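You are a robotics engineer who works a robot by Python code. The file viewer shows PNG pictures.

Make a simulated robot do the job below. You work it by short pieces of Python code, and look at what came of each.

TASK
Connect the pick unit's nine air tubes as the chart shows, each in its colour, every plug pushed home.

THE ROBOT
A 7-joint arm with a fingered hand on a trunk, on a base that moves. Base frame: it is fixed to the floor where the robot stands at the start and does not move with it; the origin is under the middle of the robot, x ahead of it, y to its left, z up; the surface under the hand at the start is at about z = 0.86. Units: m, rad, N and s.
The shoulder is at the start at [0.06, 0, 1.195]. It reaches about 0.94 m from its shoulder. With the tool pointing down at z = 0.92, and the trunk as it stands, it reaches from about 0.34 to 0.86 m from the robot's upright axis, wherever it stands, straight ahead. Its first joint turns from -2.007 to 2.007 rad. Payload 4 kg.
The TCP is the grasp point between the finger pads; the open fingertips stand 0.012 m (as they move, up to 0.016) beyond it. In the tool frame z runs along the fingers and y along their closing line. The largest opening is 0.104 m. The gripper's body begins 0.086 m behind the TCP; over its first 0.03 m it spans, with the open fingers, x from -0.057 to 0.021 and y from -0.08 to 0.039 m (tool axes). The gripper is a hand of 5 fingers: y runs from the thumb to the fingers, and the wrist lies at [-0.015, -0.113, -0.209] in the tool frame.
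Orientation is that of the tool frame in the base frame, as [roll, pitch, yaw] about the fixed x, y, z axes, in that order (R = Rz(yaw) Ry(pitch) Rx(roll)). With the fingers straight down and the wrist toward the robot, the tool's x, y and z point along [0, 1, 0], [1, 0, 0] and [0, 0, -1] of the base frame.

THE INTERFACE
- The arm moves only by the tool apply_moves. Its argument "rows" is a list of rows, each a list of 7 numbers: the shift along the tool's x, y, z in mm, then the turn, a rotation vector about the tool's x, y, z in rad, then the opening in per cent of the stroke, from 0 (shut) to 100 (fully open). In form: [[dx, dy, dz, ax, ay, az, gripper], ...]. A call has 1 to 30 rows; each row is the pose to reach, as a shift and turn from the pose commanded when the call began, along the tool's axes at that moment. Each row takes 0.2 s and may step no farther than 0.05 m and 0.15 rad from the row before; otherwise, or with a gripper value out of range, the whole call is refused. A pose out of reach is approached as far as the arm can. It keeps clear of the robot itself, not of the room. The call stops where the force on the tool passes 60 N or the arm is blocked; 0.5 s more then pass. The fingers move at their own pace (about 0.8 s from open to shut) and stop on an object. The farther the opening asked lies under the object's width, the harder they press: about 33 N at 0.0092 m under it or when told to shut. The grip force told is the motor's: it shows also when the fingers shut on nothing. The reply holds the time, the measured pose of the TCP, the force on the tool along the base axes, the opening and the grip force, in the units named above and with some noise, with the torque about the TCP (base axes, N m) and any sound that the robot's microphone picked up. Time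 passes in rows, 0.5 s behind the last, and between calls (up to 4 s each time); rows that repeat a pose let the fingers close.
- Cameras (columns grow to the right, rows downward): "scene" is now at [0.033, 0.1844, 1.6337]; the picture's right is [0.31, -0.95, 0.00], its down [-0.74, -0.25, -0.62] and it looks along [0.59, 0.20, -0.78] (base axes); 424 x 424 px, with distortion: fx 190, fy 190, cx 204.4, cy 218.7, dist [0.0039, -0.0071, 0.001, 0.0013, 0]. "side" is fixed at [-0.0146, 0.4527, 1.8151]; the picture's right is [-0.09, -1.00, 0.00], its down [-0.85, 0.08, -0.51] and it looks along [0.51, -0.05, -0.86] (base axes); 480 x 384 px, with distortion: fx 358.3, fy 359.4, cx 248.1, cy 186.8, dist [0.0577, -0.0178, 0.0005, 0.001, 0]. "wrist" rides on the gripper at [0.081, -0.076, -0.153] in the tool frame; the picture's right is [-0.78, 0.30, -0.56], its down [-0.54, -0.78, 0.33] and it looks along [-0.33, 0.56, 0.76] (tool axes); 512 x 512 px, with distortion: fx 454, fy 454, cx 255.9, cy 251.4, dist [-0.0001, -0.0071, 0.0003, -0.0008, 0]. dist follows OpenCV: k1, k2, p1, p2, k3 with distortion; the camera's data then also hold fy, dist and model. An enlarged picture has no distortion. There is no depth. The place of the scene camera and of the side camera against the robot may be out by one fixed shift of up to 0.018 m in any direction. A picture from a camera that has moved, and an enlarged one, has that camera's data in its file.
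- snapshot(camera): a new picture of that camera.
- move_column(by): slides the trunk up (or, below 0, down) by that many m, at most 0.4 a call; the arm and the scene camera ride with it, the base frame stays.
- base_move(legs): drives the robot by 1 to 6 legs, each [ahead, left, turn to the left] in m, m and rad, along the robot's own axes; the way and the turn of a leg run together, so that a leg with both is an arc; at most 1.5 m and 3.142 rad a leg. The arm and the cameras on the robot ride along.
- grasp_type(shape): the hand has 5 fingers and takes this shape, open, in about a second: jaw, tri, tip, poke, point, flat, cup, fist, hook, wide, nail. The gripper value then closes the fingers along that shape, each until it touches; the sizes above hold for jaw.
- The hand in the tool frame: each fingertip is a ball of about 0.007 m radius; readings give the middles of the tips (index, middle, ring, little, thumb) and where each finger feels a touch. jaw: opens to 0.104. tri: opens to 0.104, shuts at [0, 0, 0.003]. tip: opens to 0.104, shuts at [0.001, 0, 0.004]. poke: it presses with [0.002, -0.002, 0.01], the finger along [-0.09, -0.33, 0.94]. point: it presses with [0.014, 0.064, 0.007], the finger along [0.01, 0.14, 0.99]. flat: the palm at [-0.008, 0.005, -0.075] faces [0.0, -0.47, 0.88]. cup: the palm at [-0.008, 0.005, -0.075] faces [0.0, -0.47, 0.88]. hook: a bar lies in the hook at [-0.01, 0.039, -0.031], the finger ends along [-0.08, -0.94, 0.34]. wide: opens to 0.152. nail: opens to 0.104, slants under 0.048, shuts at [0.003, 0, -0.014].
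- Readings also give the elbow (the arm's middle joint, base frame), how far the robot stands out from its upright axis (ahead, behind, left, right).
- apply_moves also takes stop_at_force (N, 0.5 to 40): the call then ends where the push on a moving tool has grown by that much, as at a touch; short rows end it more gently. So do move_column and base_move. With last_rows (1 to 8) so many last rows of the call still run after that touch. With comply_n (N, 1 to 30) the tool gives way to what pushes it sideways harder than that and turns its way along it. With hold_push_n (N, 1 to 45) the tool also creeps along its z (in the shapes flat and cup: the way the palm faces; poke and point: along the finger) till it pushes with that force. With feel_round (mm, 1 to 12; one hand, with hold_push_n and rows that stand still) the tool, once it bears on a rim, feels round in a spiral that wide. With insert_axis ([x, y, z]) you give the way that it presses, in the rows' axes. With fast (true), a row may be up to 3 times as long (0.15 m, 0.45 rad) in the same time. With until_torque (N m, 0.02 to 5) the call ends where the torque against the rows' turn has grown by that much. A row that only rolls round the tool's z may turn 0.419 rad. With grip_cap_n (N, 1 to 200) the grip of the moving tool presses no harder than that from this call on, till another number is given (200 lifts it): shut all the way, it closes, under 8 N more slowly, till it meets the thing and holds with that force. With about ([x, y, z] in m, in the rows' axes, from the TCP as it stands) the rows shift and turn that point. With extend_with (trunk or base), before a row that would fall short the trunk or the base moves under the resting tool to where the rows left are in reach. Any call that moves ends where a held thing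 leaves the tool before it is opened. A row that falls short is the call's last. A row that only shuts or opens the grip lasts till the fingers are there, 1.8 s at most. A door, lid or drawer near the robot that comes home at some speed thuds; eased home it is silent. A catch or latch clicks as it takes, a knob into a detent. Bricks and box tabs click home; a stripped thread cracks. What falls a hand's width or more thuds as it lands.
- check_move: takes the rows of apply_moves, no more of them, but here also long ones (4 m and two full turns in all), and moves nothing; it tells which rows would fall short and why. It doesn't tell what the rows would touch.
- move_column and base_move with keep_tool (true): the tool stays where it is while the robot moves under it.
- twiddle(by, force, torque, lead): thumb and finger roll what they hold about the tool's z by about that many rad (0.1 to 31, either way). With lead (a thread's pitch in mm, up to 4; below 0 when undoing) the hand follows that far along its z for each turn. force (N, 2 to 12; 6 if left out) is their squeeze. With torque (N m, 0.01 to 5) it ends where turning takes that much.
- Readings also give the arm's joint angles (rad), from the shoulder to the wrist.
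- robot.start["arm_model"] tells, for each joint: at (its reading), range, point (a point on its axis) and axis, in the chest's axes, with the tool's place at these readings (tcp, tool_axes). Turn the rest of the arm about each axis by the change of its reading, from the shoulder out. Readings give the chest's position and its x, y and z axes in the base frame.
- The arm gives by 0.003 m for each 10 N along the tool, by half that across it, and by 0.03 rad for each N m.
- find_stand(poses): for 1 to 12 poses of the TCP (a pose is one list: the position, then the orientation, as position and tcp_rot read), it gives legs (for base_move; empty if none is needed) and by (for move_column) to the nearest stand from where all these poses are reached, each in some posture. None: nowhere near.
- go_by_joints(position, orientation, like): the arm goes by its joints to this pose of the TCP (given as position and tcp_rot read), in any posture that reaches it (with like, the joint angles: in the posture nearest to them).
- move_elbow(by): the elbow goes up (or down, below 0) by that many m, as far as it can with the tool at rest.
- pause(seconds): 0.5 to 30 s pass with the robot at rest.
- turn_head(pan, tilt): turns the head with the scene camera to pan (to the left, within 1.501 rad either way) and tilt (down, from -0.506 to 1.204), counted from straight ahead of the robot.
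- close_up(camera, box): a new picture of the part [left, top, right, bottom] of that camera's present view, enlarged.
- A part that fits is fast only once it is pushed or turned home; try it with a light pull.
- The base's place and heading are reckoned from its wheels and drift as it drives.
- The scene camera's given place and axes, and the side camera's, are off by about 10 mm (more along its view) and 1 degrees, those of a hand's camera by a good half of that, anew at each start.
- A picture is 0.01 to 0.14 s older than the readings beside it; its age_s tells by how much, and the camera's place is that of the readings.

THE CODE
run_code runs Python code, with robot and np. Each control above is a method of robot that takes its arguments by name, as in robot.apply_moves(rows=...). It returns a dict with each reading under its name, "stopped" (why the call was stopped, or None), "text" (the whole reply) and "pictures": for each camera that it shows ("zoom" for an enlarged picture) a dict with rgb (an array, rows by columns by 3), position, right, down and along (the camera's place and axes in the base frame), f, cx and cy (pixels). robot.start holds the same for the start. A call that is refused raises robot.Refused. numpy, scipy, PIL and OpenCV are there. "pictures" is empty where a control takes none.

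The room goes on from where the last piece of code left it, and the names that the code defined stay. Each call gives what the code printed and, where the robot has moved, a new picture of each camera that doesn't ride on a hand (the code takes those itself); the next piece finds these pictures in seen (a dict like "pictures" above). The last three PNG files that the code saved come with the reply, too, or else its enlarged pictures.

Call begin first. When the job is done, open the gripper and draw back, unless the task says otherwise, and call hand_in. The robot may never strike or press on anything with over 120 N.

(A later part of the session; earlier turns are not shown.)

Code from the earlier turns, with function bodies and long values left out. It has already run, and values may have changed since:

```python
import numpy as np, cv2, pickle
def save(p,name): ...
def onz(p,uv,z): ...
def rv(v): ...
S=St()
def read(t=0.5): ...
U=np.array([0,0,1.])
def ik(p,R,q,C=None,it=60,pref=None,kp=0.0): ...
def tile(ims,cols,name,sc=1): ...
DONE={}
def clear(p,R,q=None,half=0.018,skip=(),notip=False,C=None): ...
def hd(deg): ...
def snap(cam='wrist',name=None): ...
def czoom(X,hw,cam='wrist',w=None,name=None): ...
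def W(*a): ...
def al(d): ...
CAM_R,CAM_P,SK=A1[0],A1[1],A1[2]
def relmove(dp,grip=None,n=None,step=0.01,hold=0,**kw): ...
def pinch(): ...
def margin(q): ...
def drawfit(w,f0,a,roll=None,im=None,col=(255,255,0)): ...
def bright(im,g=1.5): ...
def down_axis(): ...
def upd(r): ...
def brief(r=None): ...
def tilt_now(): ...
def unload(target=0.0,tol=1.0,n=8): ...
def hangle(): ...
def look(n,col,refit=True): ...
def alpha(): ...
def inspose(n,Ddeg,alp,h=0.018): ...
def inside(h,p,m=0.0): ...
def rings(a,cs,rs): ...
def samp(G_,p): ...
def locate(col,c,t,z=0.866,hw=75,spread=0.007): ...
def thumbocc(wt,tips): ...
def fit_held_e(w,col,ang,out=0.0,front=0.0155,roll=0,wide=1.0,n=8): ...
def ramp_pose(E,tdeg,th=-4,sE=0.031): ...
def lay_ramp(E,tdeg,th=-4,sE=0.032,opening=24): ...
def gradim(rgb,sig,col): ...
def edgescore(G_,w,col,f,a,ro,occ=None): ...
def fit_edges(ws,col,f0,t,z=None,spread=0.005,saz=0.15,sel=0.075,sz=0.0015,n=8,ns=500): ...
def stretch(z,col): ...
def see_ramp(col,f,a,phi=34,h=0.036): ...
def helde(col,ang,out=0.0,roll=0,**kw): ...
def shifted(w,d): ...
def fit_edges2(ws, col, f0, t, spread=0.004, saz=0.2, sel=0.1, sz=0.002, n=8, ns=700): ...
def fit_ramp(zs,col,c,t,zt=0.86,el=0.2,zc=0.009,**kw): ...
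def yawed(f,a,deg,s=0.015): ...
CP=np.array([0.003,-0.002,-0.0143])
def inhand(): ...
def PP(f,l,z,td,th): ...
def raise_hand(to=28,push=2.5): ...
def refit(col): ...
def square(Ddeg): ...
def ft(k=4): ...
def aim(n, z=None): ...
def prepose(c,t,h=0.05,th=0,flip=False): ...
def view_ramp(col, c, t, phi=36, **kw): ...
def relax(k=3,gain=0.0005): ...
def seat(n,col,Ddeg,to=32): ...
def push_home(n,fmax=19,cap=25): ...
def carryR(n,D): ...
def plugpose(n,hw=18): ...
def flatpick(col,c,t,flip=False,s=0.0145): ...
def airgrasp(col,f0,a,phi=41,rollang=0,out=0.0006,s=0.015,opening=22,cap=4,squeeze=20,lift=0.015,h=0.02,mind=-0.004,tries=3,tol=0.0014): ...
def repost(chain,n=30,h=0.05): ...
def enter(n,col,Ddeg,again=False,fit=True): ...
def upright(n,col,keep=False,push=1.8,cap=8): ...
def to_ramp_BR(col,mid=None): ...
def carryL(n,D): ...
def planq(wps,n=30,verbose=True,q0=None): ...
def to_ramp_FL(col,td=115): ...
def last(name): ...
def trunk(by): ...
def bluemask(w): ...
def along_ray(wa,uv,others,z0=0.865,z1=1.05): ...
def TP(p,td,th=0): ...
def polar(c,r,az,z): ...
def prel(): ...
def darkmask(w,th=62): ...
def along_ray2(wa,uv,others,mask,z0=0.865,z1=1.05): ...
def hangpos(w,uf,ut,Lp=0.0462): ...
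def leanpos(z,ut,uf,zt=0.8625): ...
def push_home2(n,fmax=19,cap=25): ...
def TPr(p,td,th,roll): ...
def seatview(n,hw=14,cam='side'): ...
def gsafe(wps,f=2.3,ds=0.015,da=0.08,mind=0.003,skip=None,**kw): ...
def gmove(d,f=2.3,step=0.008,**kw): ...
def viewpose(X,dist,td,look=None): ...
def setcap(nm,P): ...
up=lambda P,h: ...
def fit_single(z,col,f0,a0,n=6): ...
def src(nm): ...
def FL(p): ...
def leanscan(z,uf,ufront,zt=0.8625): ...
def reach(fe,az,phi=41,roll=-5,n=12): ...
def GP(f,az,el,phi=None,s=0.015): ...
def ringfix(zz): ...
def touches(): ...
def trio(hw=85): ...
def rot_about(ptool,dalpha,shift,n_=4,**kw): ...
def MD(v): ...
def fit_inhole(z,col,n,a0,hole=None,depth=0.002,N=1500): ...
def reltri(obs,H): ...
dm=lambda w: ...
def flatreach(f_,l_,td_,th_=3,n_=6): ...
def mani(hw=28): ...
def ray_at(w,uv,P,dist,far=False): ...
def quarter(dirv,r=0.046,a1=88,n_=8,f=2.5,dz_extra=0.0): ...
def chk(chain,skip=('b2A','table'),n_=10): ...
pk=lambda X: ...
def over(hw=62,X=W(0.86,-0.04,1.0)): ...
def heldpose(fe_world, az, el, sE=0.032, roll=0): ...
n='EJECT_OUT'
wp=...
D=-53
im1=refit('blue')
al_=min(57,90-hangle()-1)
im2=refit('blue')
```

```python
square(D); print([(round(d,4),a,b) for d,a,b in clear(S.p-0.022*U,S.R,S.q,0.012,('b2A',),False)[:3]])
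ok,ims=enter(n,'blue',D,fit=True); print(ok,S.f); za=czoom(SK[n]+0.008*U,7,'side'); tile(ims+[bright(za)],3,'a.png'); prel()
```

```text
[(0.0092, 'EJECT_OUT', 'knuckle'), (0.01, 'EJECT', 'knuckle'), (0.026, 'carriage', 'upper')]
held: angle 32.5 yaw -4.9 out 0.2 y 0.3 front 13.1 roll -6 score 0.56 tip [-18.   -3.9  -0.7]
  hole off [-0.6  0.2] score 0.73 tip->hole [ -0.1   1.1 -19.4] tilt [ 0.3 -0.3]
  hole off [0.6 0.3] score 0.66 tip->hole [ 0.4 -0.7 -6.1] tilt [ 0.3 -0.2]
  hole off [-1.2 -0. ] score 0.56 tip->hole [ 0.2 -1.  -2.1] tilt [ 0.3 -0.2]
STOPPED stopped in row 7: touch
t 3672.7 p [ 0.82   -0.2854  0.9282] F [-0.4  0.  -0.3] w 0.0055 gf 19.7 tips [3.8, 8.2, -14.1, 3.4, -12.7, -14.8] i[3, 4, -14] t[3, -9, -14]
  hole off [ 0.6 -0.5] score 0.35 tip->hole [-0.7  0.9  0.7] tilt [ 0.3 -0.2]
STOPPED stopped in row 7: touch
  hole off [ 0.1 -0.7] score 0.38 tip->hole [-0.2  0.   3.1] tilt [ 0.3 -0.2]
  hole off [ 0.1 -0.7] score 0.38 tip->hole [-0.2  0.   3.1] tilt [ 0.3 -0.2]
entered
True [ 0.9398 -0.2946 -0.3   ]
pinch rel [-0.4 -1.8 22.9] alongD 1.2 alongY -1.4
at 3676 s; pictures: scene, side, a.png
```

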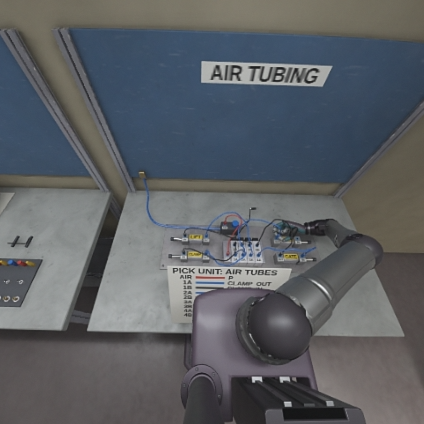

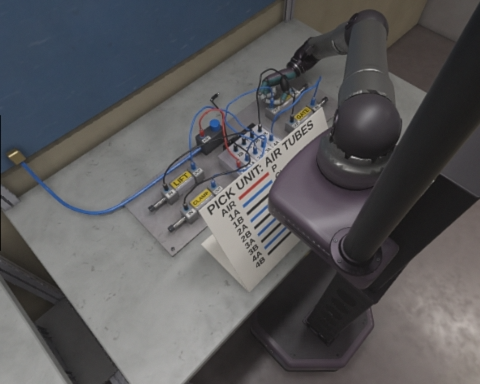

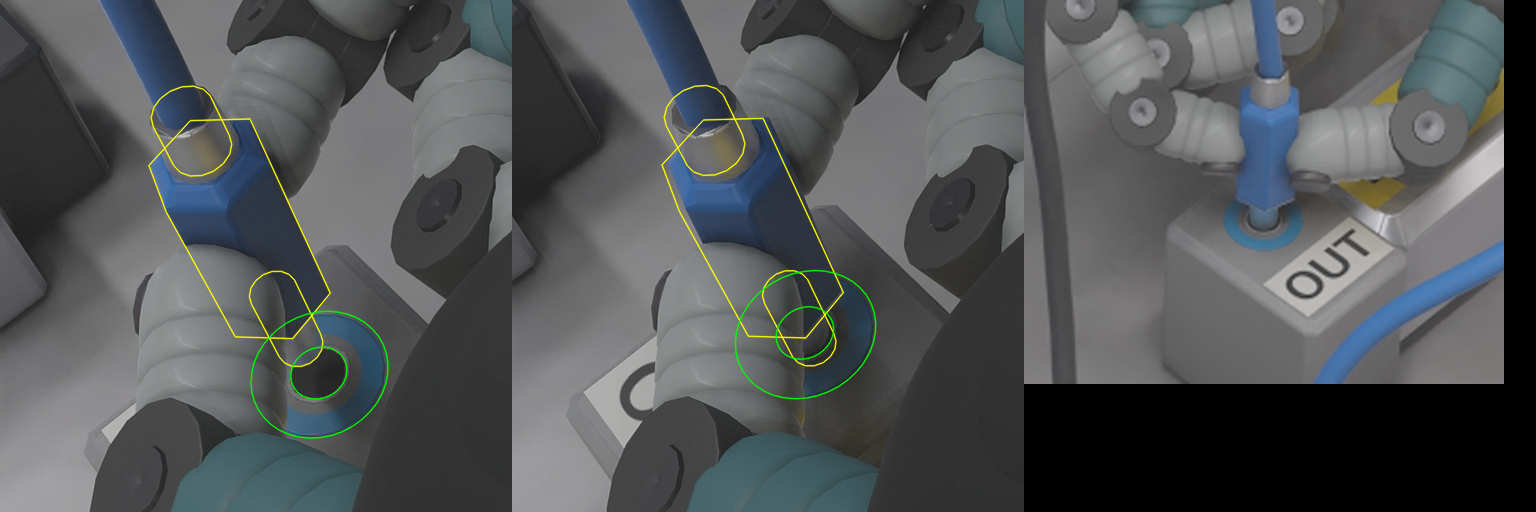

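```python
relmove(0*U,n=1,hold=5,hold_push_n=4,insert_axis=down_axis()); brief(); prel()
im=refit('blue'); d,im=look(n,'blue',False); za=czoom(SK[n]+0.008*U,7,'side'); zb=czoom(SK[n]+0.008*U,7,'scene'); tile([im,bright(za),bright(zb)],3,'a.png')
for al_ in (57,45,35,28):
    R_=S.R@rv(np.array([0,-al(alpha()-al_),0])); p_=SK[n]+0.0105*U-R_@CP; q_,e_=ik(p_,R_,S.q); print(al_,[(round(d,4),a,b) for d,a,b in clear(p_,R_,q_,0.012,('b2A',),False)[:4]])
```

```text
t 3676.9 p [ 0.8201 -0.2843  0.9263] F [-0.3  0.2  2.1] w 0.0056 gf 20.2 tips [3.8, 8.2, -14.1, 3.4, -12.7, -14.8] i[4, 3, -14] t[4, -8, -14]
pinch rel [-0.1 -0.3 23.2] alongD 0.2 alongY -0.3
held: angle 35.7 yaw -3.9 out -0.3 y 0.3 front 11.9 roll -5 score 0.52 tip [-16.5  -3.3  -0.6]
  hole off [-1.  -0.4] score 0.37 tip->hole [-0.6 -1.1  3.1] tilt [-0.7  2.9]
57 [(-0.0002, 'EJECT_OUT', 'knuckle'), (0.0009, 'EJECT', 'thumb'), (0.0063, 'carriage', 'upper'), (0.0194, 'EJECT_IN', 'flange')]
45 [(0.0009, 'EJECT_OUT', 'tip'), (0.0015, 'EJECT', 'thumb'), (0.034, 'carriage', 'upper'), (0.035, 'EJECT_IN', 'knuckle')]
35 [(0.001, 'EJECT_OUT', 'tip'), (0.0019, 'EJECT', 'thumb'), (0.0229, 'b4A', 'cam'), (0.0394, 'EJECT_IN', 'knuckle')]
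28 [(0.001, 'EJECT_OUT', 'tip'), (0.002, 'EJECT', 'tip'), (0.0137, 'b4A', 'cam'), (0.0372, 'k4B', 'cam')]
at 3677 s; pictures: scene, side, a.png
```

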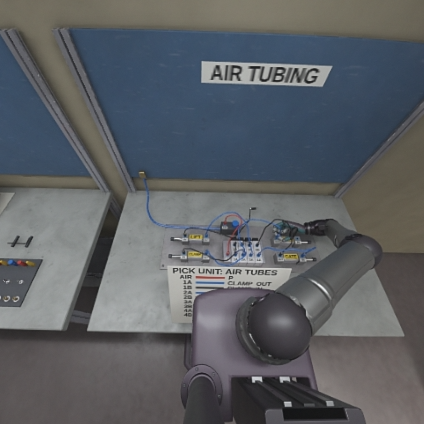

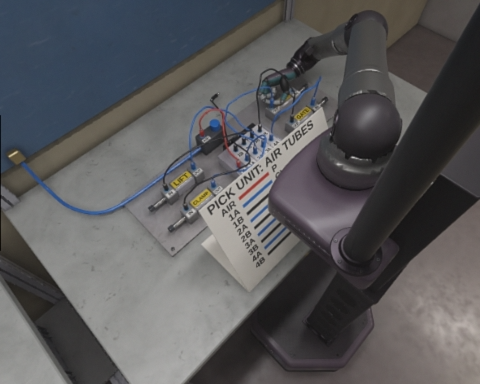

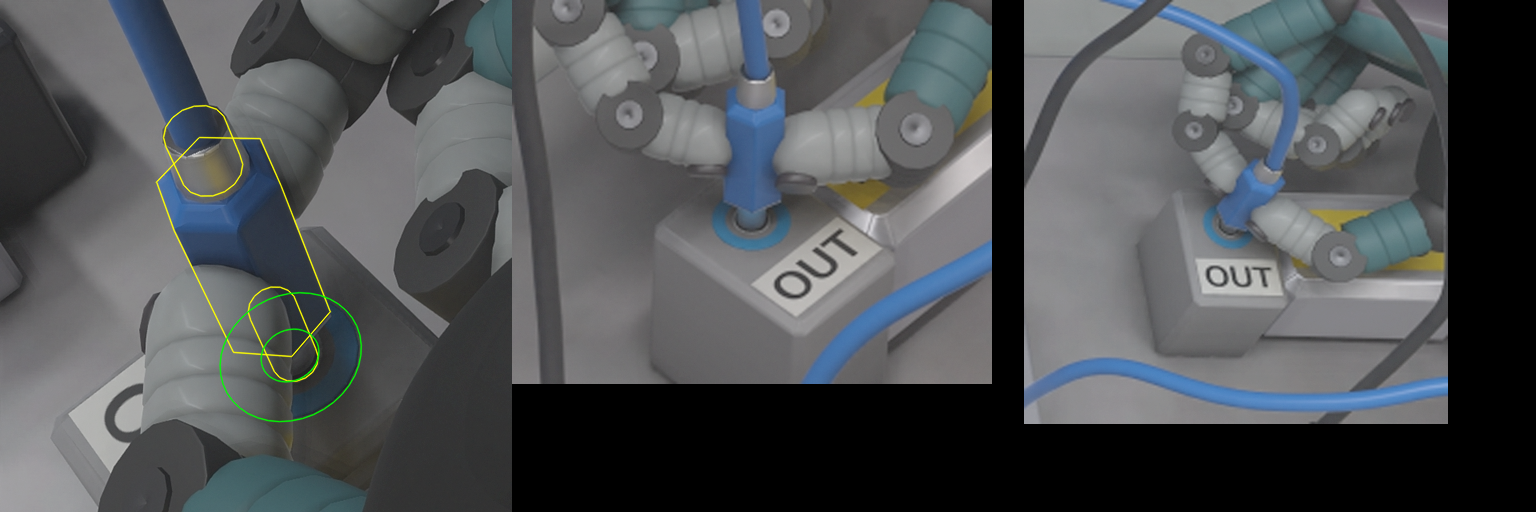

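```python
relmove(0*U,n=1,hold=1,grip_cap_n=14); raise_hand(46,push=2.5); relax(1); brief(); prel(); raise_hand(36,push=2.5); relax(2); brief(); prel()
z,zs_,zc_=trio(); f_,a_,im=fit_inhole(z,'blue',n,-U,depth=0.004); tile([im,bright(zs_),bright(zc_)],3,'a.png')
```

```text
t 3680.9 p [ 0.8202 -0.2827  0.9229] F [-0.4  2.6  1.1] w 0.0059 gf 14.2 tips [2.7, 8.9, -13.4, 4.7, -13.2, -15.5] i[2, 4, -14] t[3, -8, -12]
pinch rel [-1.4  3.1 21.6] alongD -3.3 alongY 0.8
t 3685.6 p [ 0.8197 -0.2844  0.9213] F [-1.4 -0.4  0.8] w 0.0057 gf 13.8 tips [2.7, 8.9, -13.4, 3.4, -12.7, -15.7] i[1, 4, -12] t[2, -8, -11]
pinch rel [-2.9  2.9 20.9] alongD -4.0 alongY -0.5
score 0.42 top leans D -7.3 Y -1.7 deg, depth 4.3, shift [-0.2  0.4] axis mid [-3.2 -0.6 21.5] idx [-4.8 10.8 19.8] thumb [ -4.  -10.9  20.1] hole [ 0.1 -0.8  0. ]
at 3686 s; pictures: scene, side, a.png
```

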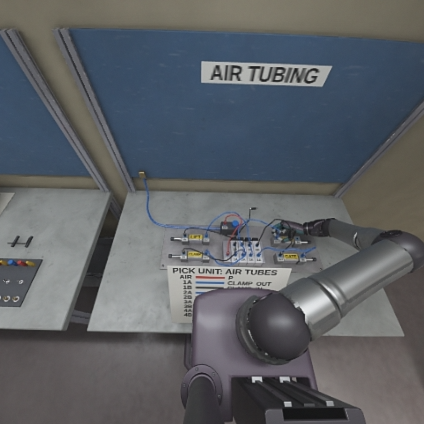

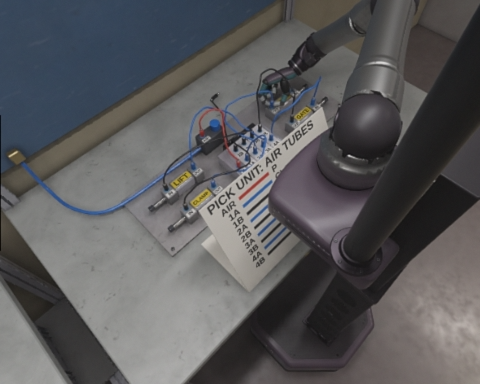

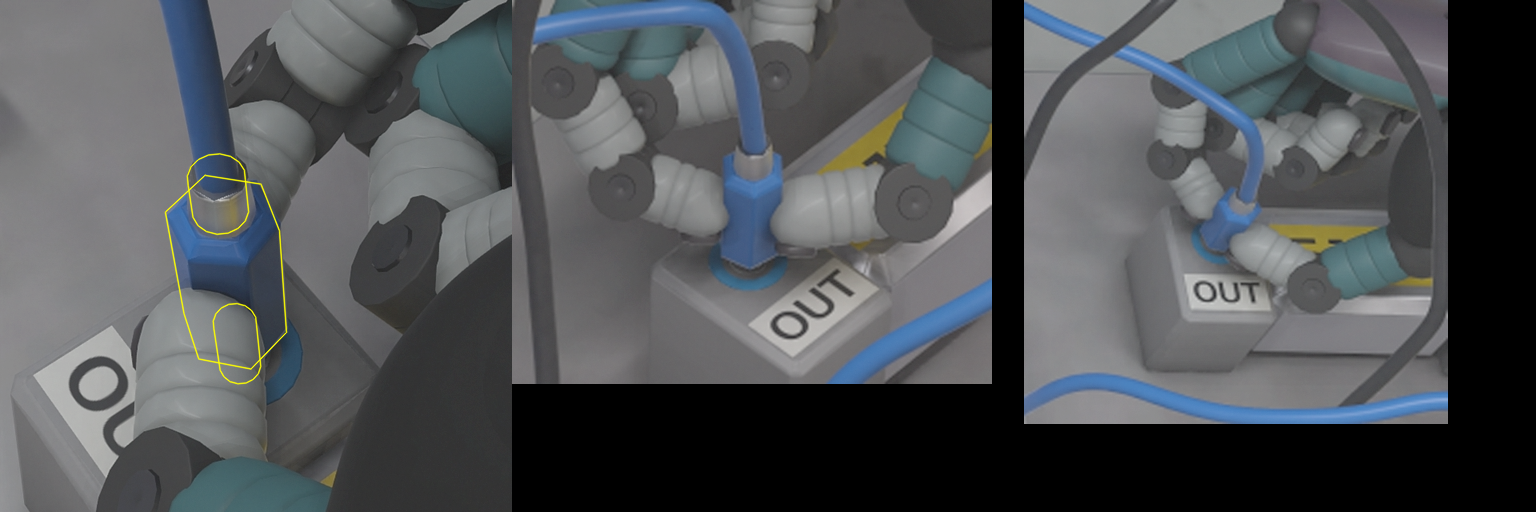

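```python
relmove(0.0032*hd(D)+0.0003*hd(D+90),step=0.0006,hold=3,hold_push_n=2.5,insert_axis=down_axis()); brief(); prel()
z,zs_,zc_=trio(); f_,a_,im=fit_inhole(z,'blue',n,-U,depth=0.004); tile([im,bright(zs_),bright(zc_)],3,'a.png')
```

```text
t 3687.6 p [ 0.8191 -0.2847  0.9201] F [-3.7  2.6  2.8] w 0.0067 gf 13.4 tips [2.7, 8.9, -13.4, 2.9, -13.5, -14.7] i[2, 4, -12] t[1, -7, -9]
pinch rel [-3.7  2.4 19.1] alongD -4.2 alongY -1.5
score 0.42 top leans D -4.0 Y -0.1 deg, depth 5.5, shift [-0.1  0.2] axis mid [-1.6  0.  20.5] idx [-3.5 10.8 19.7] thumb [ -2.9 -11.6  18.8] hole [1.  0.4 0. ]
at 3688 s; pictures: scene, side, a.png
```

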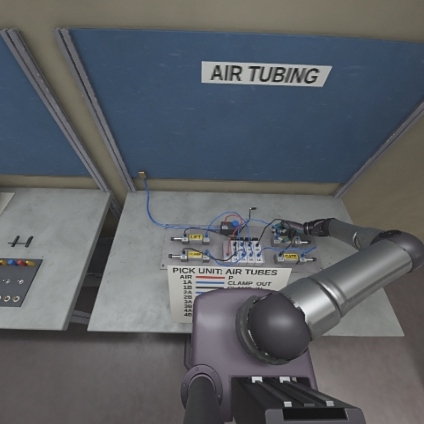

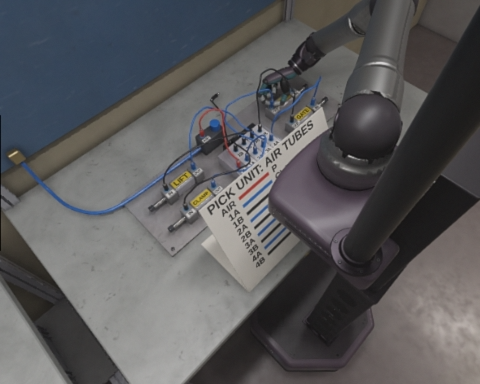

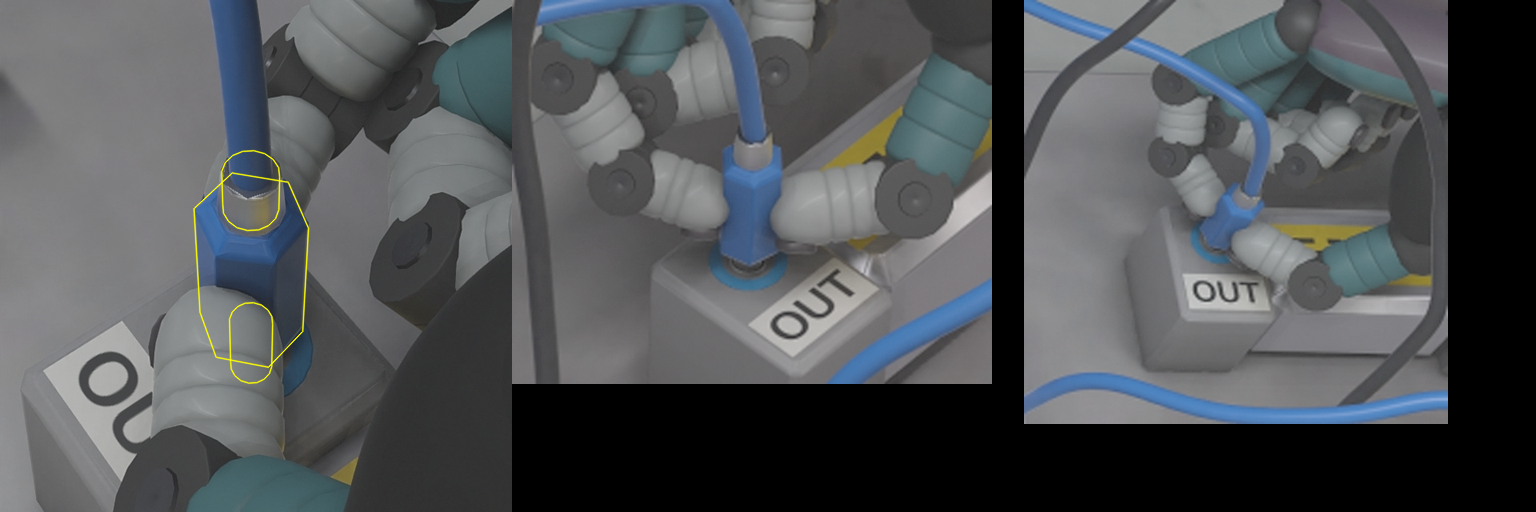

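```python
t=robot.pause(seconds=1.0)['text']; print(t); read(); prel(); print([(round(d,4),a,b) for d,a,b in clear(S.p,S.R,S.q,0.012,('b2A',),False)[:5]])
zs2=czoom(SK[n]+W(0.0,-0.08,0.08),55,'side'); zc2=czoom(SK[n]+W(0.0,-0.08,0.08),40,'scene'); tile([bright(zs2),bright(zc2)],2,'a.png')
```

```text
time_s: 3688.6
position: [0.8029, 0.3277, 0.9201]
tcp_rot: [3.029, -0.634, 3.005]
force: [-4.5, -0.9, 3.1]
mean force: [-4.56, -0.58, 2.51]
wrist_torque: [-0.03, 0.02, 0.02]
gripper_width: 0.0067
grip_force: 14.2
shape: nail
fingertips: [[0.0027, 0.0089, -0.0134], [-0.0079, -0.0017, -0.0592], [-0.0251, -0.0041, -0.0659], [-0.0362, -0.0064, -0.0702], [0.0029, -0.0135, -0.0147]]
touch: [[0.002, 0.004, -0.0119], -, -, -, [0.0013, -0.0075, -0.0109]]
joint angles: [1.108, 1.522, 0.539, 1.121, 0.218, 1.134, -1.508]
elbow: [0.6967, 0.0882, 1.3289]
trunk travel left (down, up): [-0.896, 0.094]
robot x, y, heading: [0.3294, 0.1802, 0.722]
stands out: [0.532, 0.276, 0.276, 0.45]
chest position: [0.3291, 0.1793, 1.3148]
chest axes: [[0.7502, 0.6612, -0.0007], [-0.6612, 0.7502, 0.0007], [0.001, -0.0001, 1.0]]
head pan, tilt: [0.0, 1.0]
pinch rel [-3.7  2.4 19.1] alongD -4.2 alongY -1.5
[(0.0099, 'EJECT_OUT', 'tip'), (0.0109, 'EJECT', 'tip'), (0.0266, 'b4A', 'cam'), (0.0426, 'GATE_OUT', 'thumb'), (0.0446, 'EJECT_IN', 'knuckle')]
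at 3689 s; pictures: scene, side, a.png
```

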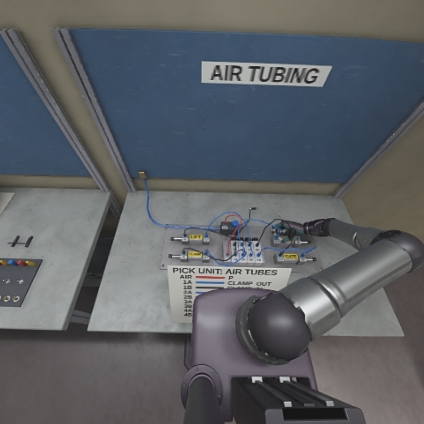

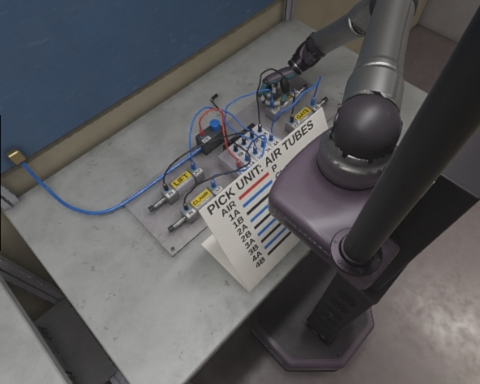

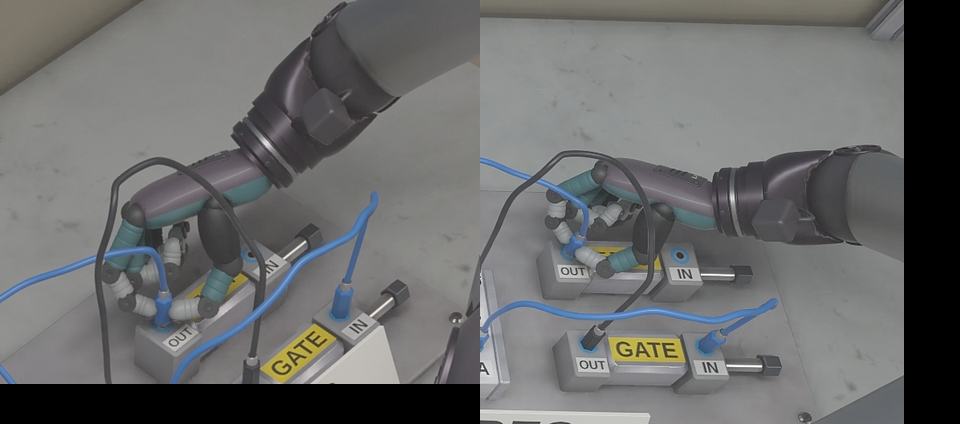

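```python
zs_=czoom(SK[n]+0.02*U,7,'side'); zc_=czoom(SK[n]+0.02*U,6,'scene')
def vmodel(zz,depth):
    return drawfit(zz,SK[n]+(0.012-depth)*U,-U,0.0,bright(zz))
tile([bright(zs_),bright(zc_),vmodel(zs_,0.005),vmodel(zc_,0.005)],2,'a.png')
```

```text
at 3689 s; pictures: a.png
```

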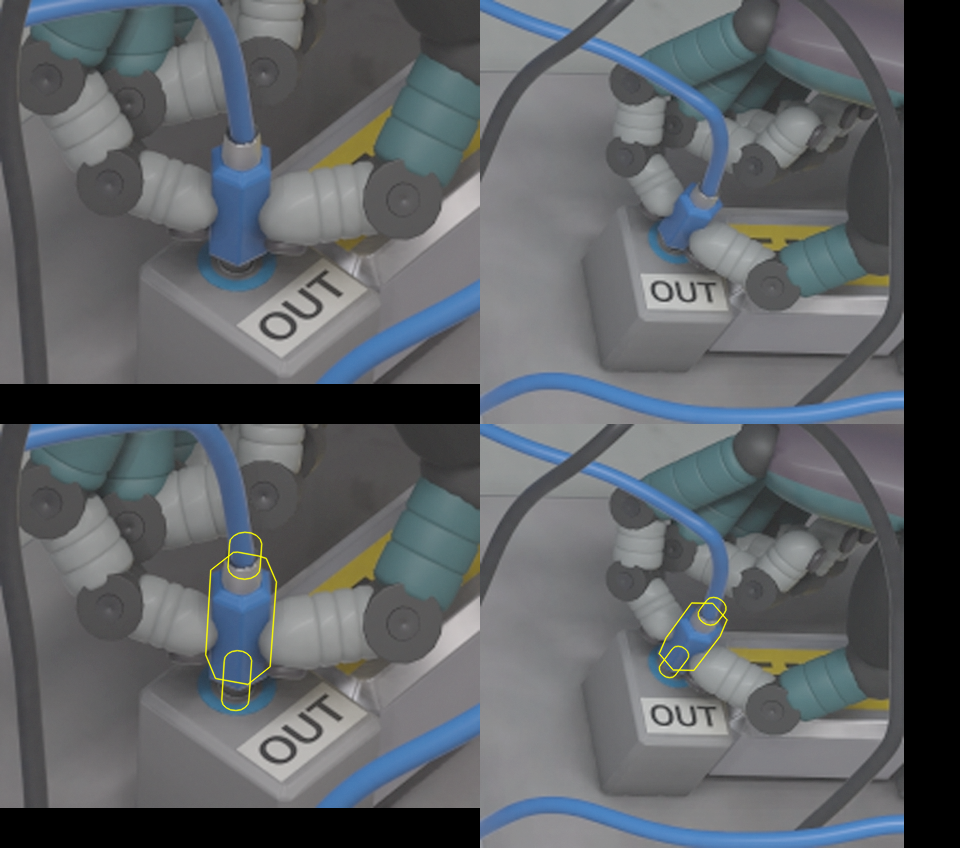

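```python
relmove(0.001*U,n=1,hold=3); brief(); prel()
relmove(0.0007*U,n=1,hold=3); brief(); prel()
z,zs_,zc_=trio(); f_,a_,im=fit_inhole(z,'blue',n,-U,depth=0.004); tile([im,bright(zs_),bright(zc_)],3,'a.png')
```

```text
t 3690.0 p [ 0.8192 -0.285   0.9203] F [-3.1  2.4  0.6] w 0.0066 gf 13.9 tips [2.7, 8.9, -13.4, 2.9, -13.5, -14.7] i[1, 4, -12] t[1, -9, -10]
pinch rel [-3.7  2.2 19.3] alongD -3.9 alongY -1.6
t 3690.9 p [ 0.8191 -0.285   0.9203] F [-2.5  2.7  0.2] w 0.0066 gf 14.2 tips [2.7, 8.9, -13.4, 2.9, -13.5, -14.7] i[0, 5, -12] t[1, -8, -10]
pinch rel [-3.7  2.1 19.3] alongD -3.9 alongY -1.7
score 0.41 top leans D -2.3 Y 0.2 deg, depth 5.8, shift [ 0.5 -0.3] axis mid [-0.3  0.3 20.2] idx [-2.1 11.  19.9] thumb [ -1.5 -11.4  19. ] hole [0. 0. 0.]
at 3691 s; pictures: scene, side, a.png
```

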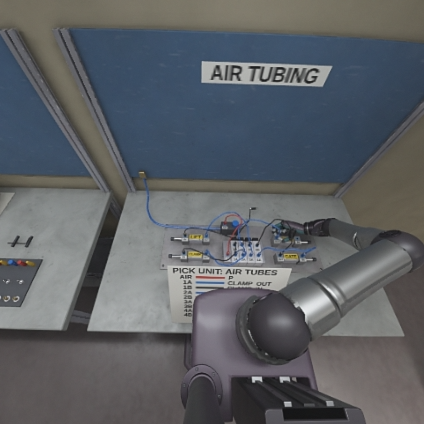

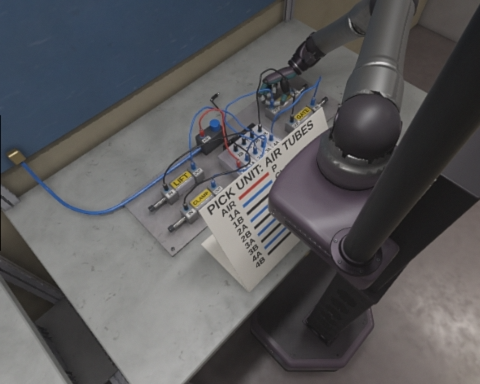

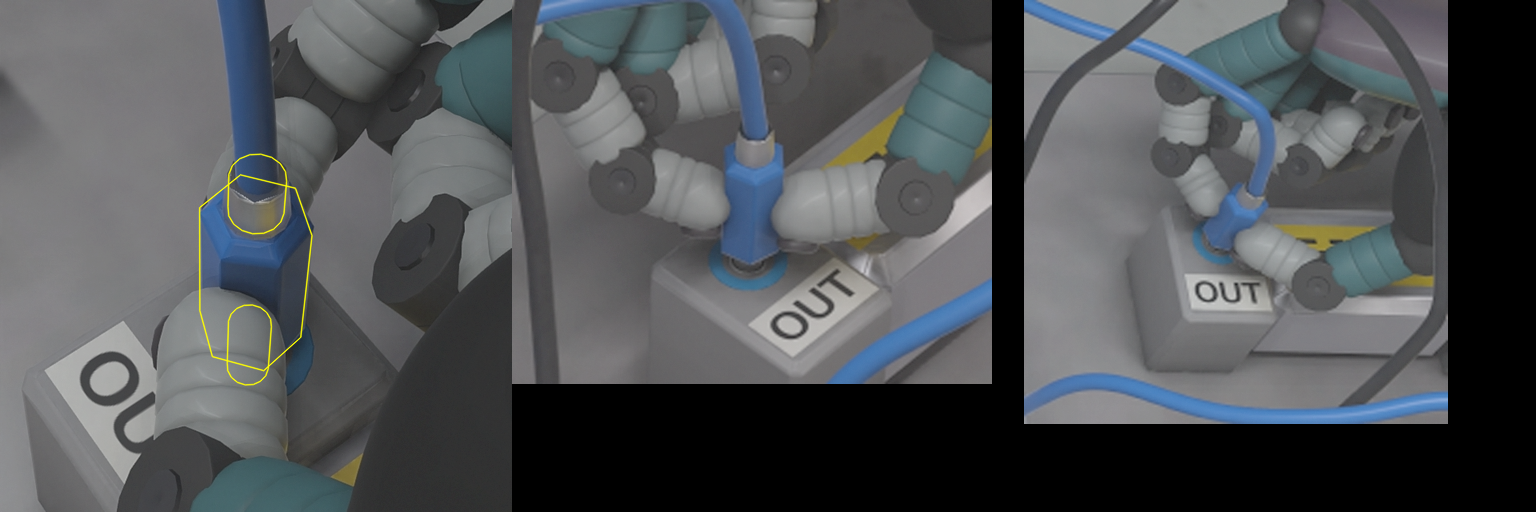

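```python
relmove(0*U,n=1,hold=3,hold_push_n=2.5,insert_axis=down_axis()); relax(2); brief(); prel()
relmove(0*U,grip=15,n=1,hold=2); print(touches()); prel()
z,zs_,zc_=trio(); f_,a_,im=fit_inhole(z,'blue',n,-U,depth=0.005); tile([im,bright(zs_),bright(zc_)],3,'a.png')
```

```text
t 3694.7 p [ 0.8216 -0.2851  0.9211] F [-2.   0.9  1.7] w 0.0067 gf 13.8 tips [2.7, 8.9, -13.4, 2.9, -13.5, -14.7] i[0, 4, -12] t[0, -8, -11]
pinch rel [-1.3  2.  20.1] alongD -2.4 alongY 0.2
['mean force: [-0.28, 0.13, 0.19]', 'gripper_width: 0.0158']
pinch rel [-0.8  3.3 19.4] alongD -3.1 alongY 1.4
score 0.46 top leans D -3.4 Y 0.1 deg, depth 5.3, shift [0.1 0. ] axis mid [-1.2  0.1 20.7] idx [-2.3 16.2 20. ] thumb [ -1.  -14.5  17.6] hole [0. 0. 0.]
at 3697 s; pictures: scene, side, a.png
```

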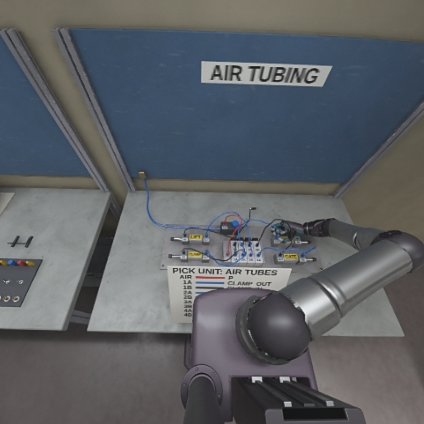

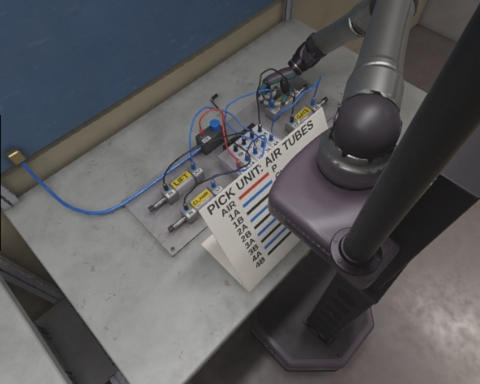

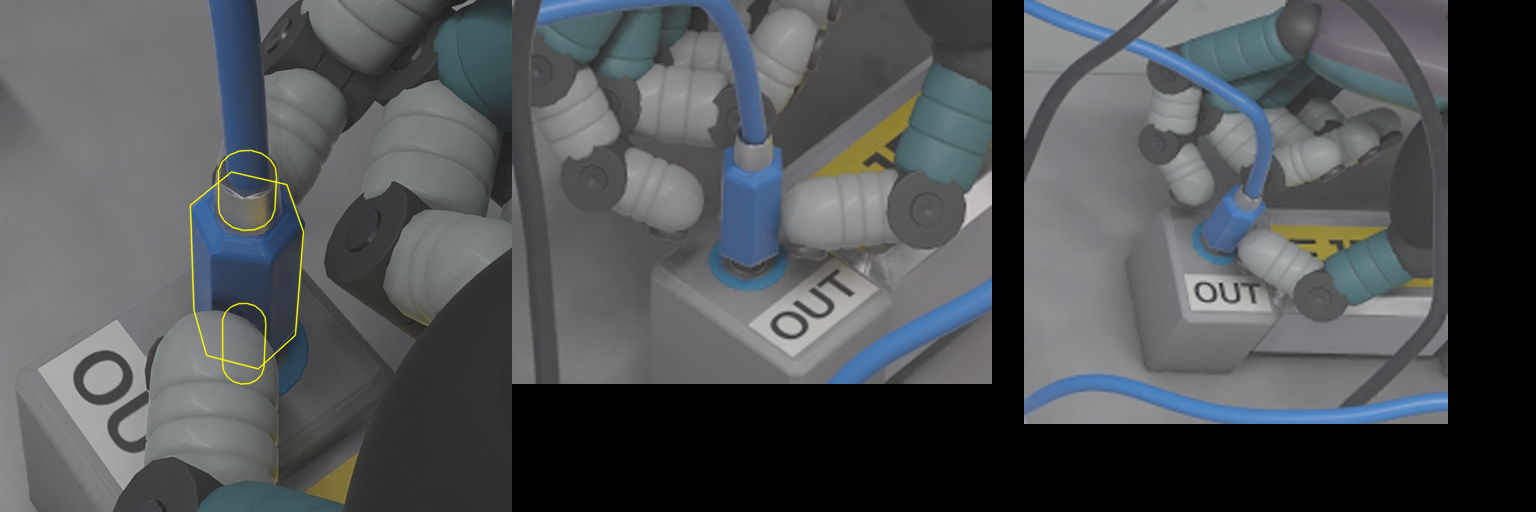

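```python
relmove(0.0007*hd(D)-0.0013*hd(D+90)+0.0032*U,n=2,hold=1); z,zs_,zc_=trio(); f_,a_,im0=fit_inhole(z,'blue',n,-U,depth=0.005)
relmove(0*U,grip=0,n=1,hold=5,grip_cap_n=8); brief(); relax(1); prel()
z,zs_,zc_=trio(); f_,a_,im=fit_inhole(z,'blue',n,-U,depth=0.005); tile([im0,im,bright(zs_)],3,'a.png')
```

```text
score 0.38 top leans D -4.7 Y -1.2 deg, depth 5.3, shift [-0.5  0.5] axis mid [-2.3 -0.5 20.7] idx [-3.2 13.5 23.5] thumb [ -1.9 -17.2  21.2] hole [0. 0. 0.]
t 3699.7 p [ 0.8192 -0.2866  0.9237] F [-0.4 -0.7  0.3] w 0.0081 gf 8.7 tips [3.9, 10.2, -14.8, 3.0, -12.5, -15.2] i[2, 5, -12] t[1, -7, -10]
pinch rel [-2.8  1.1 24. ] alongD -2.6 alongY -1.5
score 0.39 top leans D -3.9 Y -2.8 deg, depth 5.4, shift [-0.4  0.5] axis mid [-2.1 -1.  20.5] idx [-3.9  8.9 24.7] thumb [ -2.9 -13.7  22.4] hole [0. 0. 0.]
at 3701 s; pictures: scene, side, a.png
```

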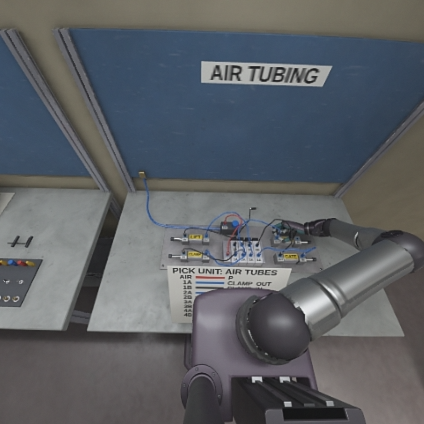

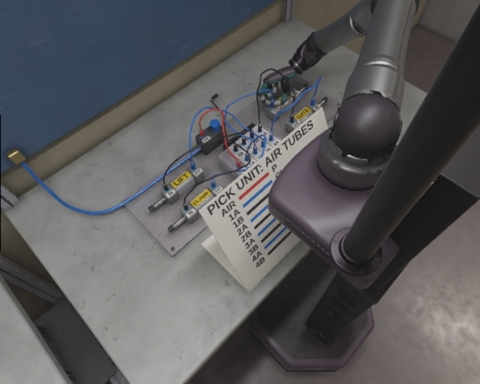

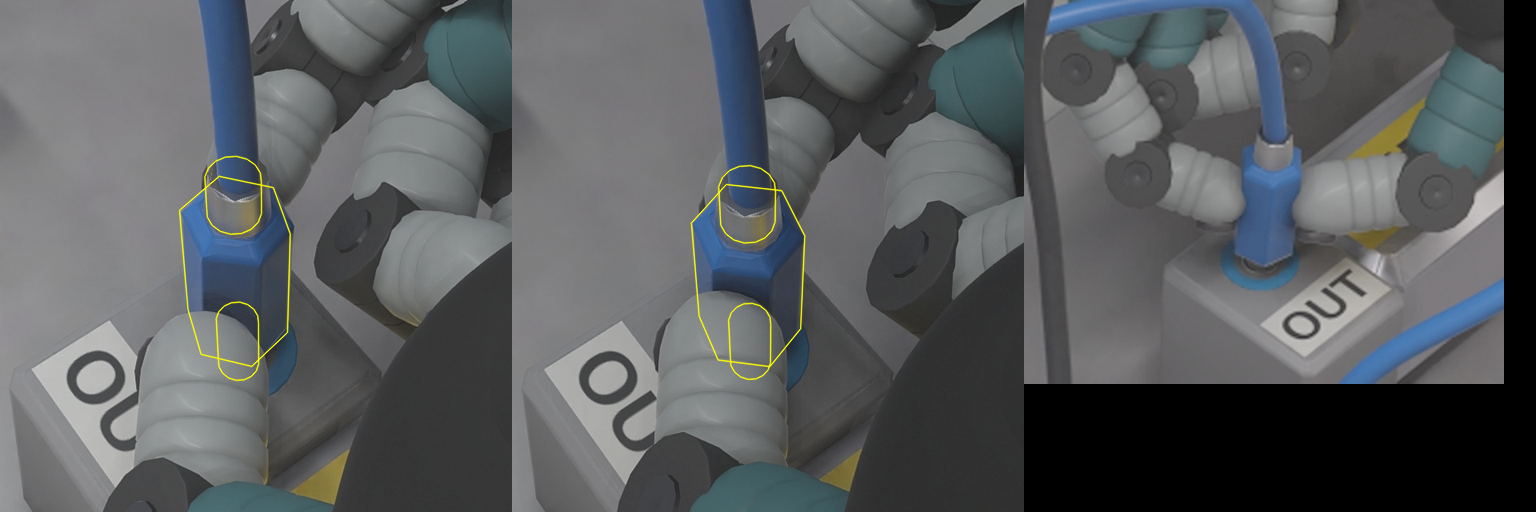

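```python
relmove(0.0016*hd(D)+0.0012*hd(D+90),n=3,hold=3); brief(); prel()
z,zs_,zc_=trio(); f_,a_,im=fit_inhole(z,'blue',n,-U,depth=0.005); tile([im,bright(zs_),bright(zc_)],3,'a.png')
```

```text
t 3702.2 p [ 0.8207 -0.2865  0.9234] F [-2.3 -1.2  0.2] w 0.0076 gf 7.8 tips [3.9, 10.2, -14.8, 3.0, -12.5, -15.2] i[3, 4, -13] t[0, -8, -9]
pinch rel [-1.2  1.2 23.7] alongD -1.7 alongY -0.2
score 0.41 top leans D -0.4 Y -0.8 deg, depth 6.4, shift [ 0.1 -0.1] axis mid [-0.1 -0.2 19.6] idx [-1.4  9.6 24.3] thumb [ -0.5 -13.   22.1] hole [0. 0. 0.]
at 3702 s; pictures: scene, side, a.png
```

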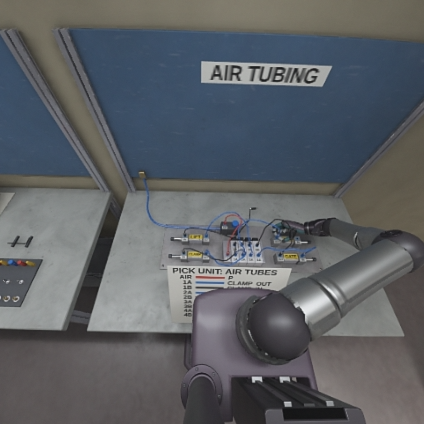

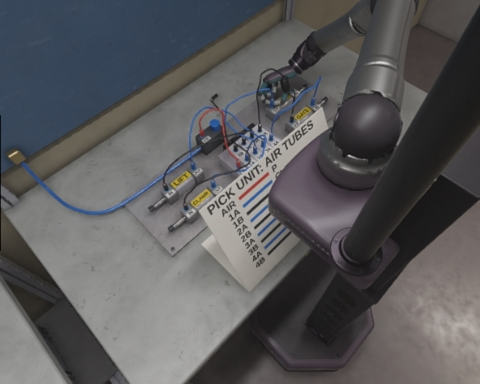

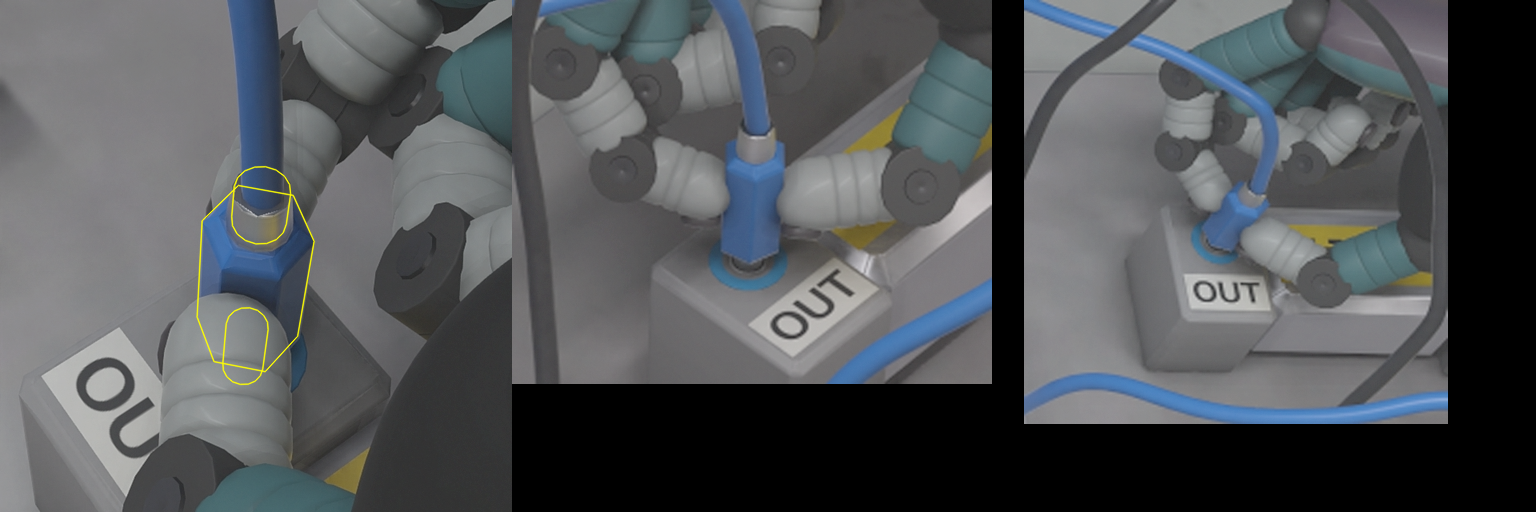

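```python
relmove(W(-0.0005,-0.0003,0),n=1,hold=2); brief()
r=push_home2(n,fmax=18); print(r); prel(); brief()
za=czoom(SK[n]+0.008*U,7,'side'); z=czoom(SK[n]+0.015*U,75); tile([stretch(z,'blue'),bright(za)],2,'a.png')
```

```text
t 3702.9 p [ 0.8207 -0.2867  0.9231] F [-2.2 -0.7  2.1] w 0.0075 gf 7.6 tips [3.9, 10.2, -14.8, 3.0, -12.5, -15.2] i[3, 5, -13] t[1, -8, -10]
>> heard: snap
push [(22.3, 4.5, -0.0), (22.2, 6.3, 0.0), (21.0, 5.5, -0.2), (19.8, 8.6, -0.2), (18.6, 10.0, -0.0), (18.1, 10.9, 0.8), (15.8, 10.0, -1.0), (14.5, 12.8, -2.0)] snap
True
pinch rel [-2.3 -1.3 14.5] alongD -0.4 alongY -2.6
t 3711.1 p [ 0.8192 -0.2887  0.9139] F [-6.8 -2.7 12.8] w 0.006 gf 24.9 tips [4.6, 10.0, -14.7, 1.8, -11.8, -16.4] i[4, 6, -12] t[-1, -7, -10]
at 3711 s; pictures: scene, side, a.png
```

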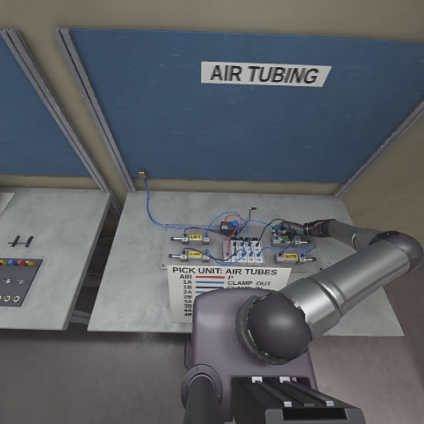

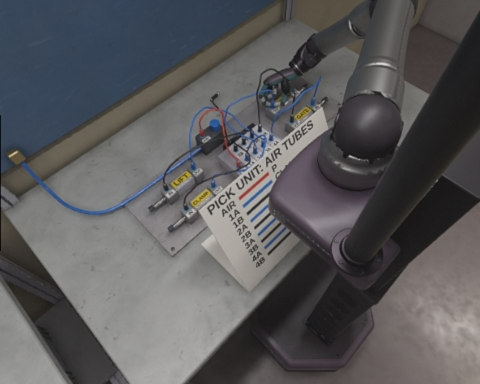

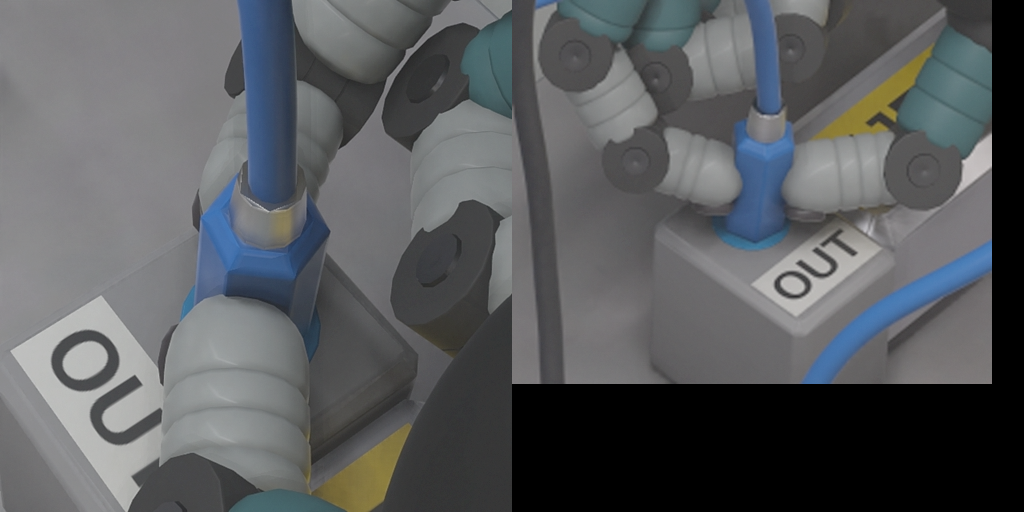

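```python
unload(); relax(2); brief(); p0=pinch(); unload(-3.0,tol=0.8); print('pull %.1f N, rose %.1f mm'%(S.f[2],(pinch()-p0)[2]*1000)); unload(); DONE[n]='blue'
relmove(0*U,grip=19,n=1,hold=1)
gmove(0.016*hd(D)+0.012*U,step=0.004,f=2.5); gmove(0.03*hd(D)+0.02*U,step=0.006,f=2.3); brief()
w=snap('wrist'); tile([bright(w),seatview(n),over(X=W(0.87,-0.22,0.98))[0]],3,'a.png')
```

```text
t 3716.1 p [ 0.8197 -0.2877  0.9159] F [ 0.3 -0.7 -0.7] w 0.0046 gf 25.3 tips [5.8, 9.0, -13.0, 2.3, -11.8, -14.9] i[3, 4, -13] t[0, -7, -10]
pull -2.8 N, rose 0.5 mm
t 3724.8 p [ 0.8481 -0.3246  0.9503] F [ 0.1  0.  -0.3] w 0.0206 gf 0.1 tips [2.2, 18.0, -14.0, 3.2, -18.4, -14.8]
at 3725 s; pictures: scene, side, a.png
```

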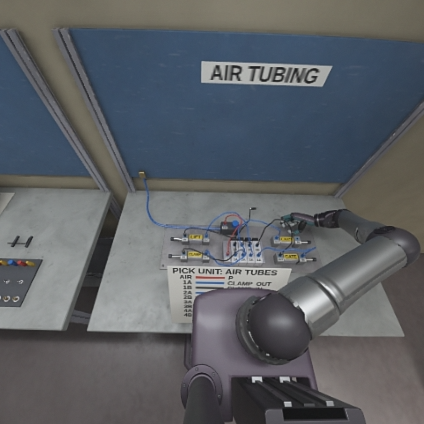

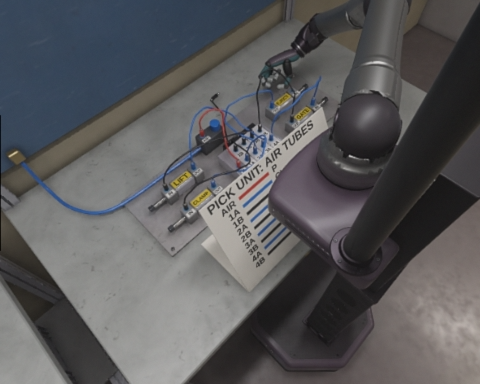

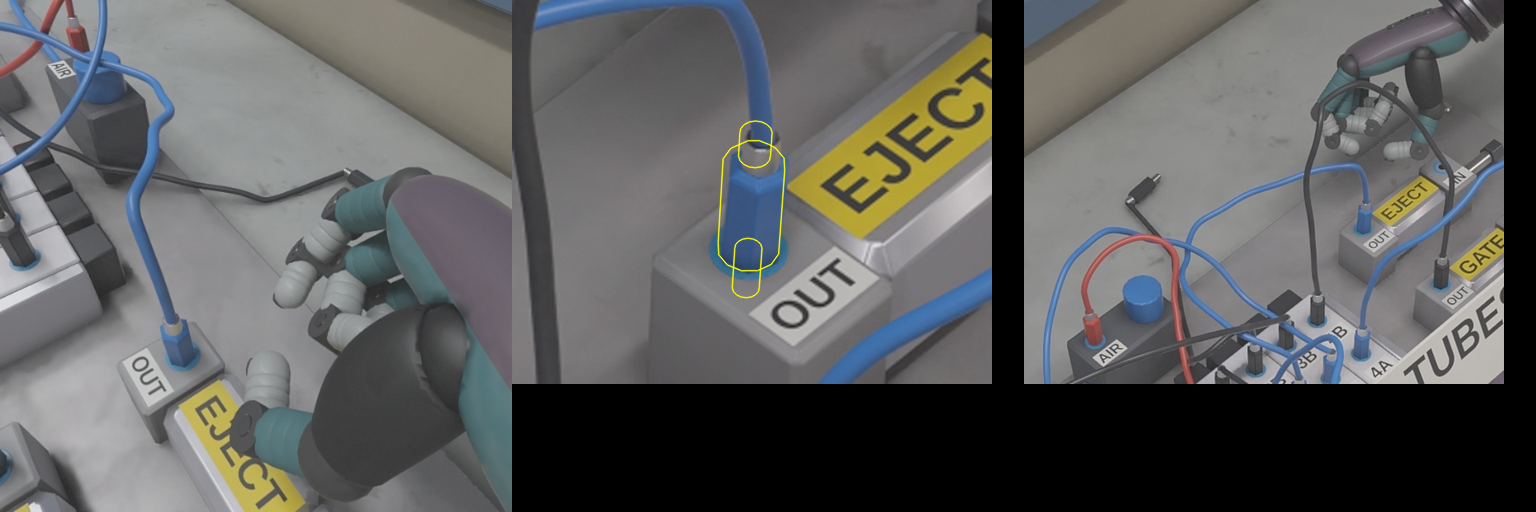

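```python
zs2=czoom(W(0.87,-0.2,0.98),55,'side')
pts=[]
for uv in [(160,280),(135,210),(152,160),(156,128),(168,105),(150,76),(110,60)]:
    r=along_ray2(w,uv,[zs2],bluemask,0.92,1.06); print(uv,r)
pf=onz(w,(346,174),0.866); print(pf)
save(bright(zs2),'a.png')
```

```text
(160, 280) [([0.8233, -0.2909, 0.9732], 0.0045)]
(135, 210) [([0.8246, -0.2768, 0.999], 0.004)]
(152, 160) [([0.8769, -0.1682, 0.9277], 0.0025), ([0.8436, -0.2534, 0.998], 0.006)]
(156, 128) [([0.892, -0.1474, 0.9345], 0.005), ([0.8873, -0.1587, 0.9427], 0.0025), ([0.8588, -0.2267, 0.9922], 0.0075)]
(168, 105) [([0.9208, -0.1091, 0.9223], 0.004), ([0.9021, -0.1495, 0.9495], 0.003), ([0.8878, -0.1803, 0.9703], 0.03)]
(150, 76) [([0.8978, -0.1378, 0.9657], 0.0015)]
(110, 60) [([0.9153, -0.0158, 0.92], 0.0), ([0.8906, -0.0896, 0.958], 0.009), ([0.8746, -0.1372, 0.9825], 0.006), ([0.8593, -0.1829, 1.006], 0.012)]
[ 1.0329 -0.2025  0.866 ]
at 3725 s; pictures: a.png
```

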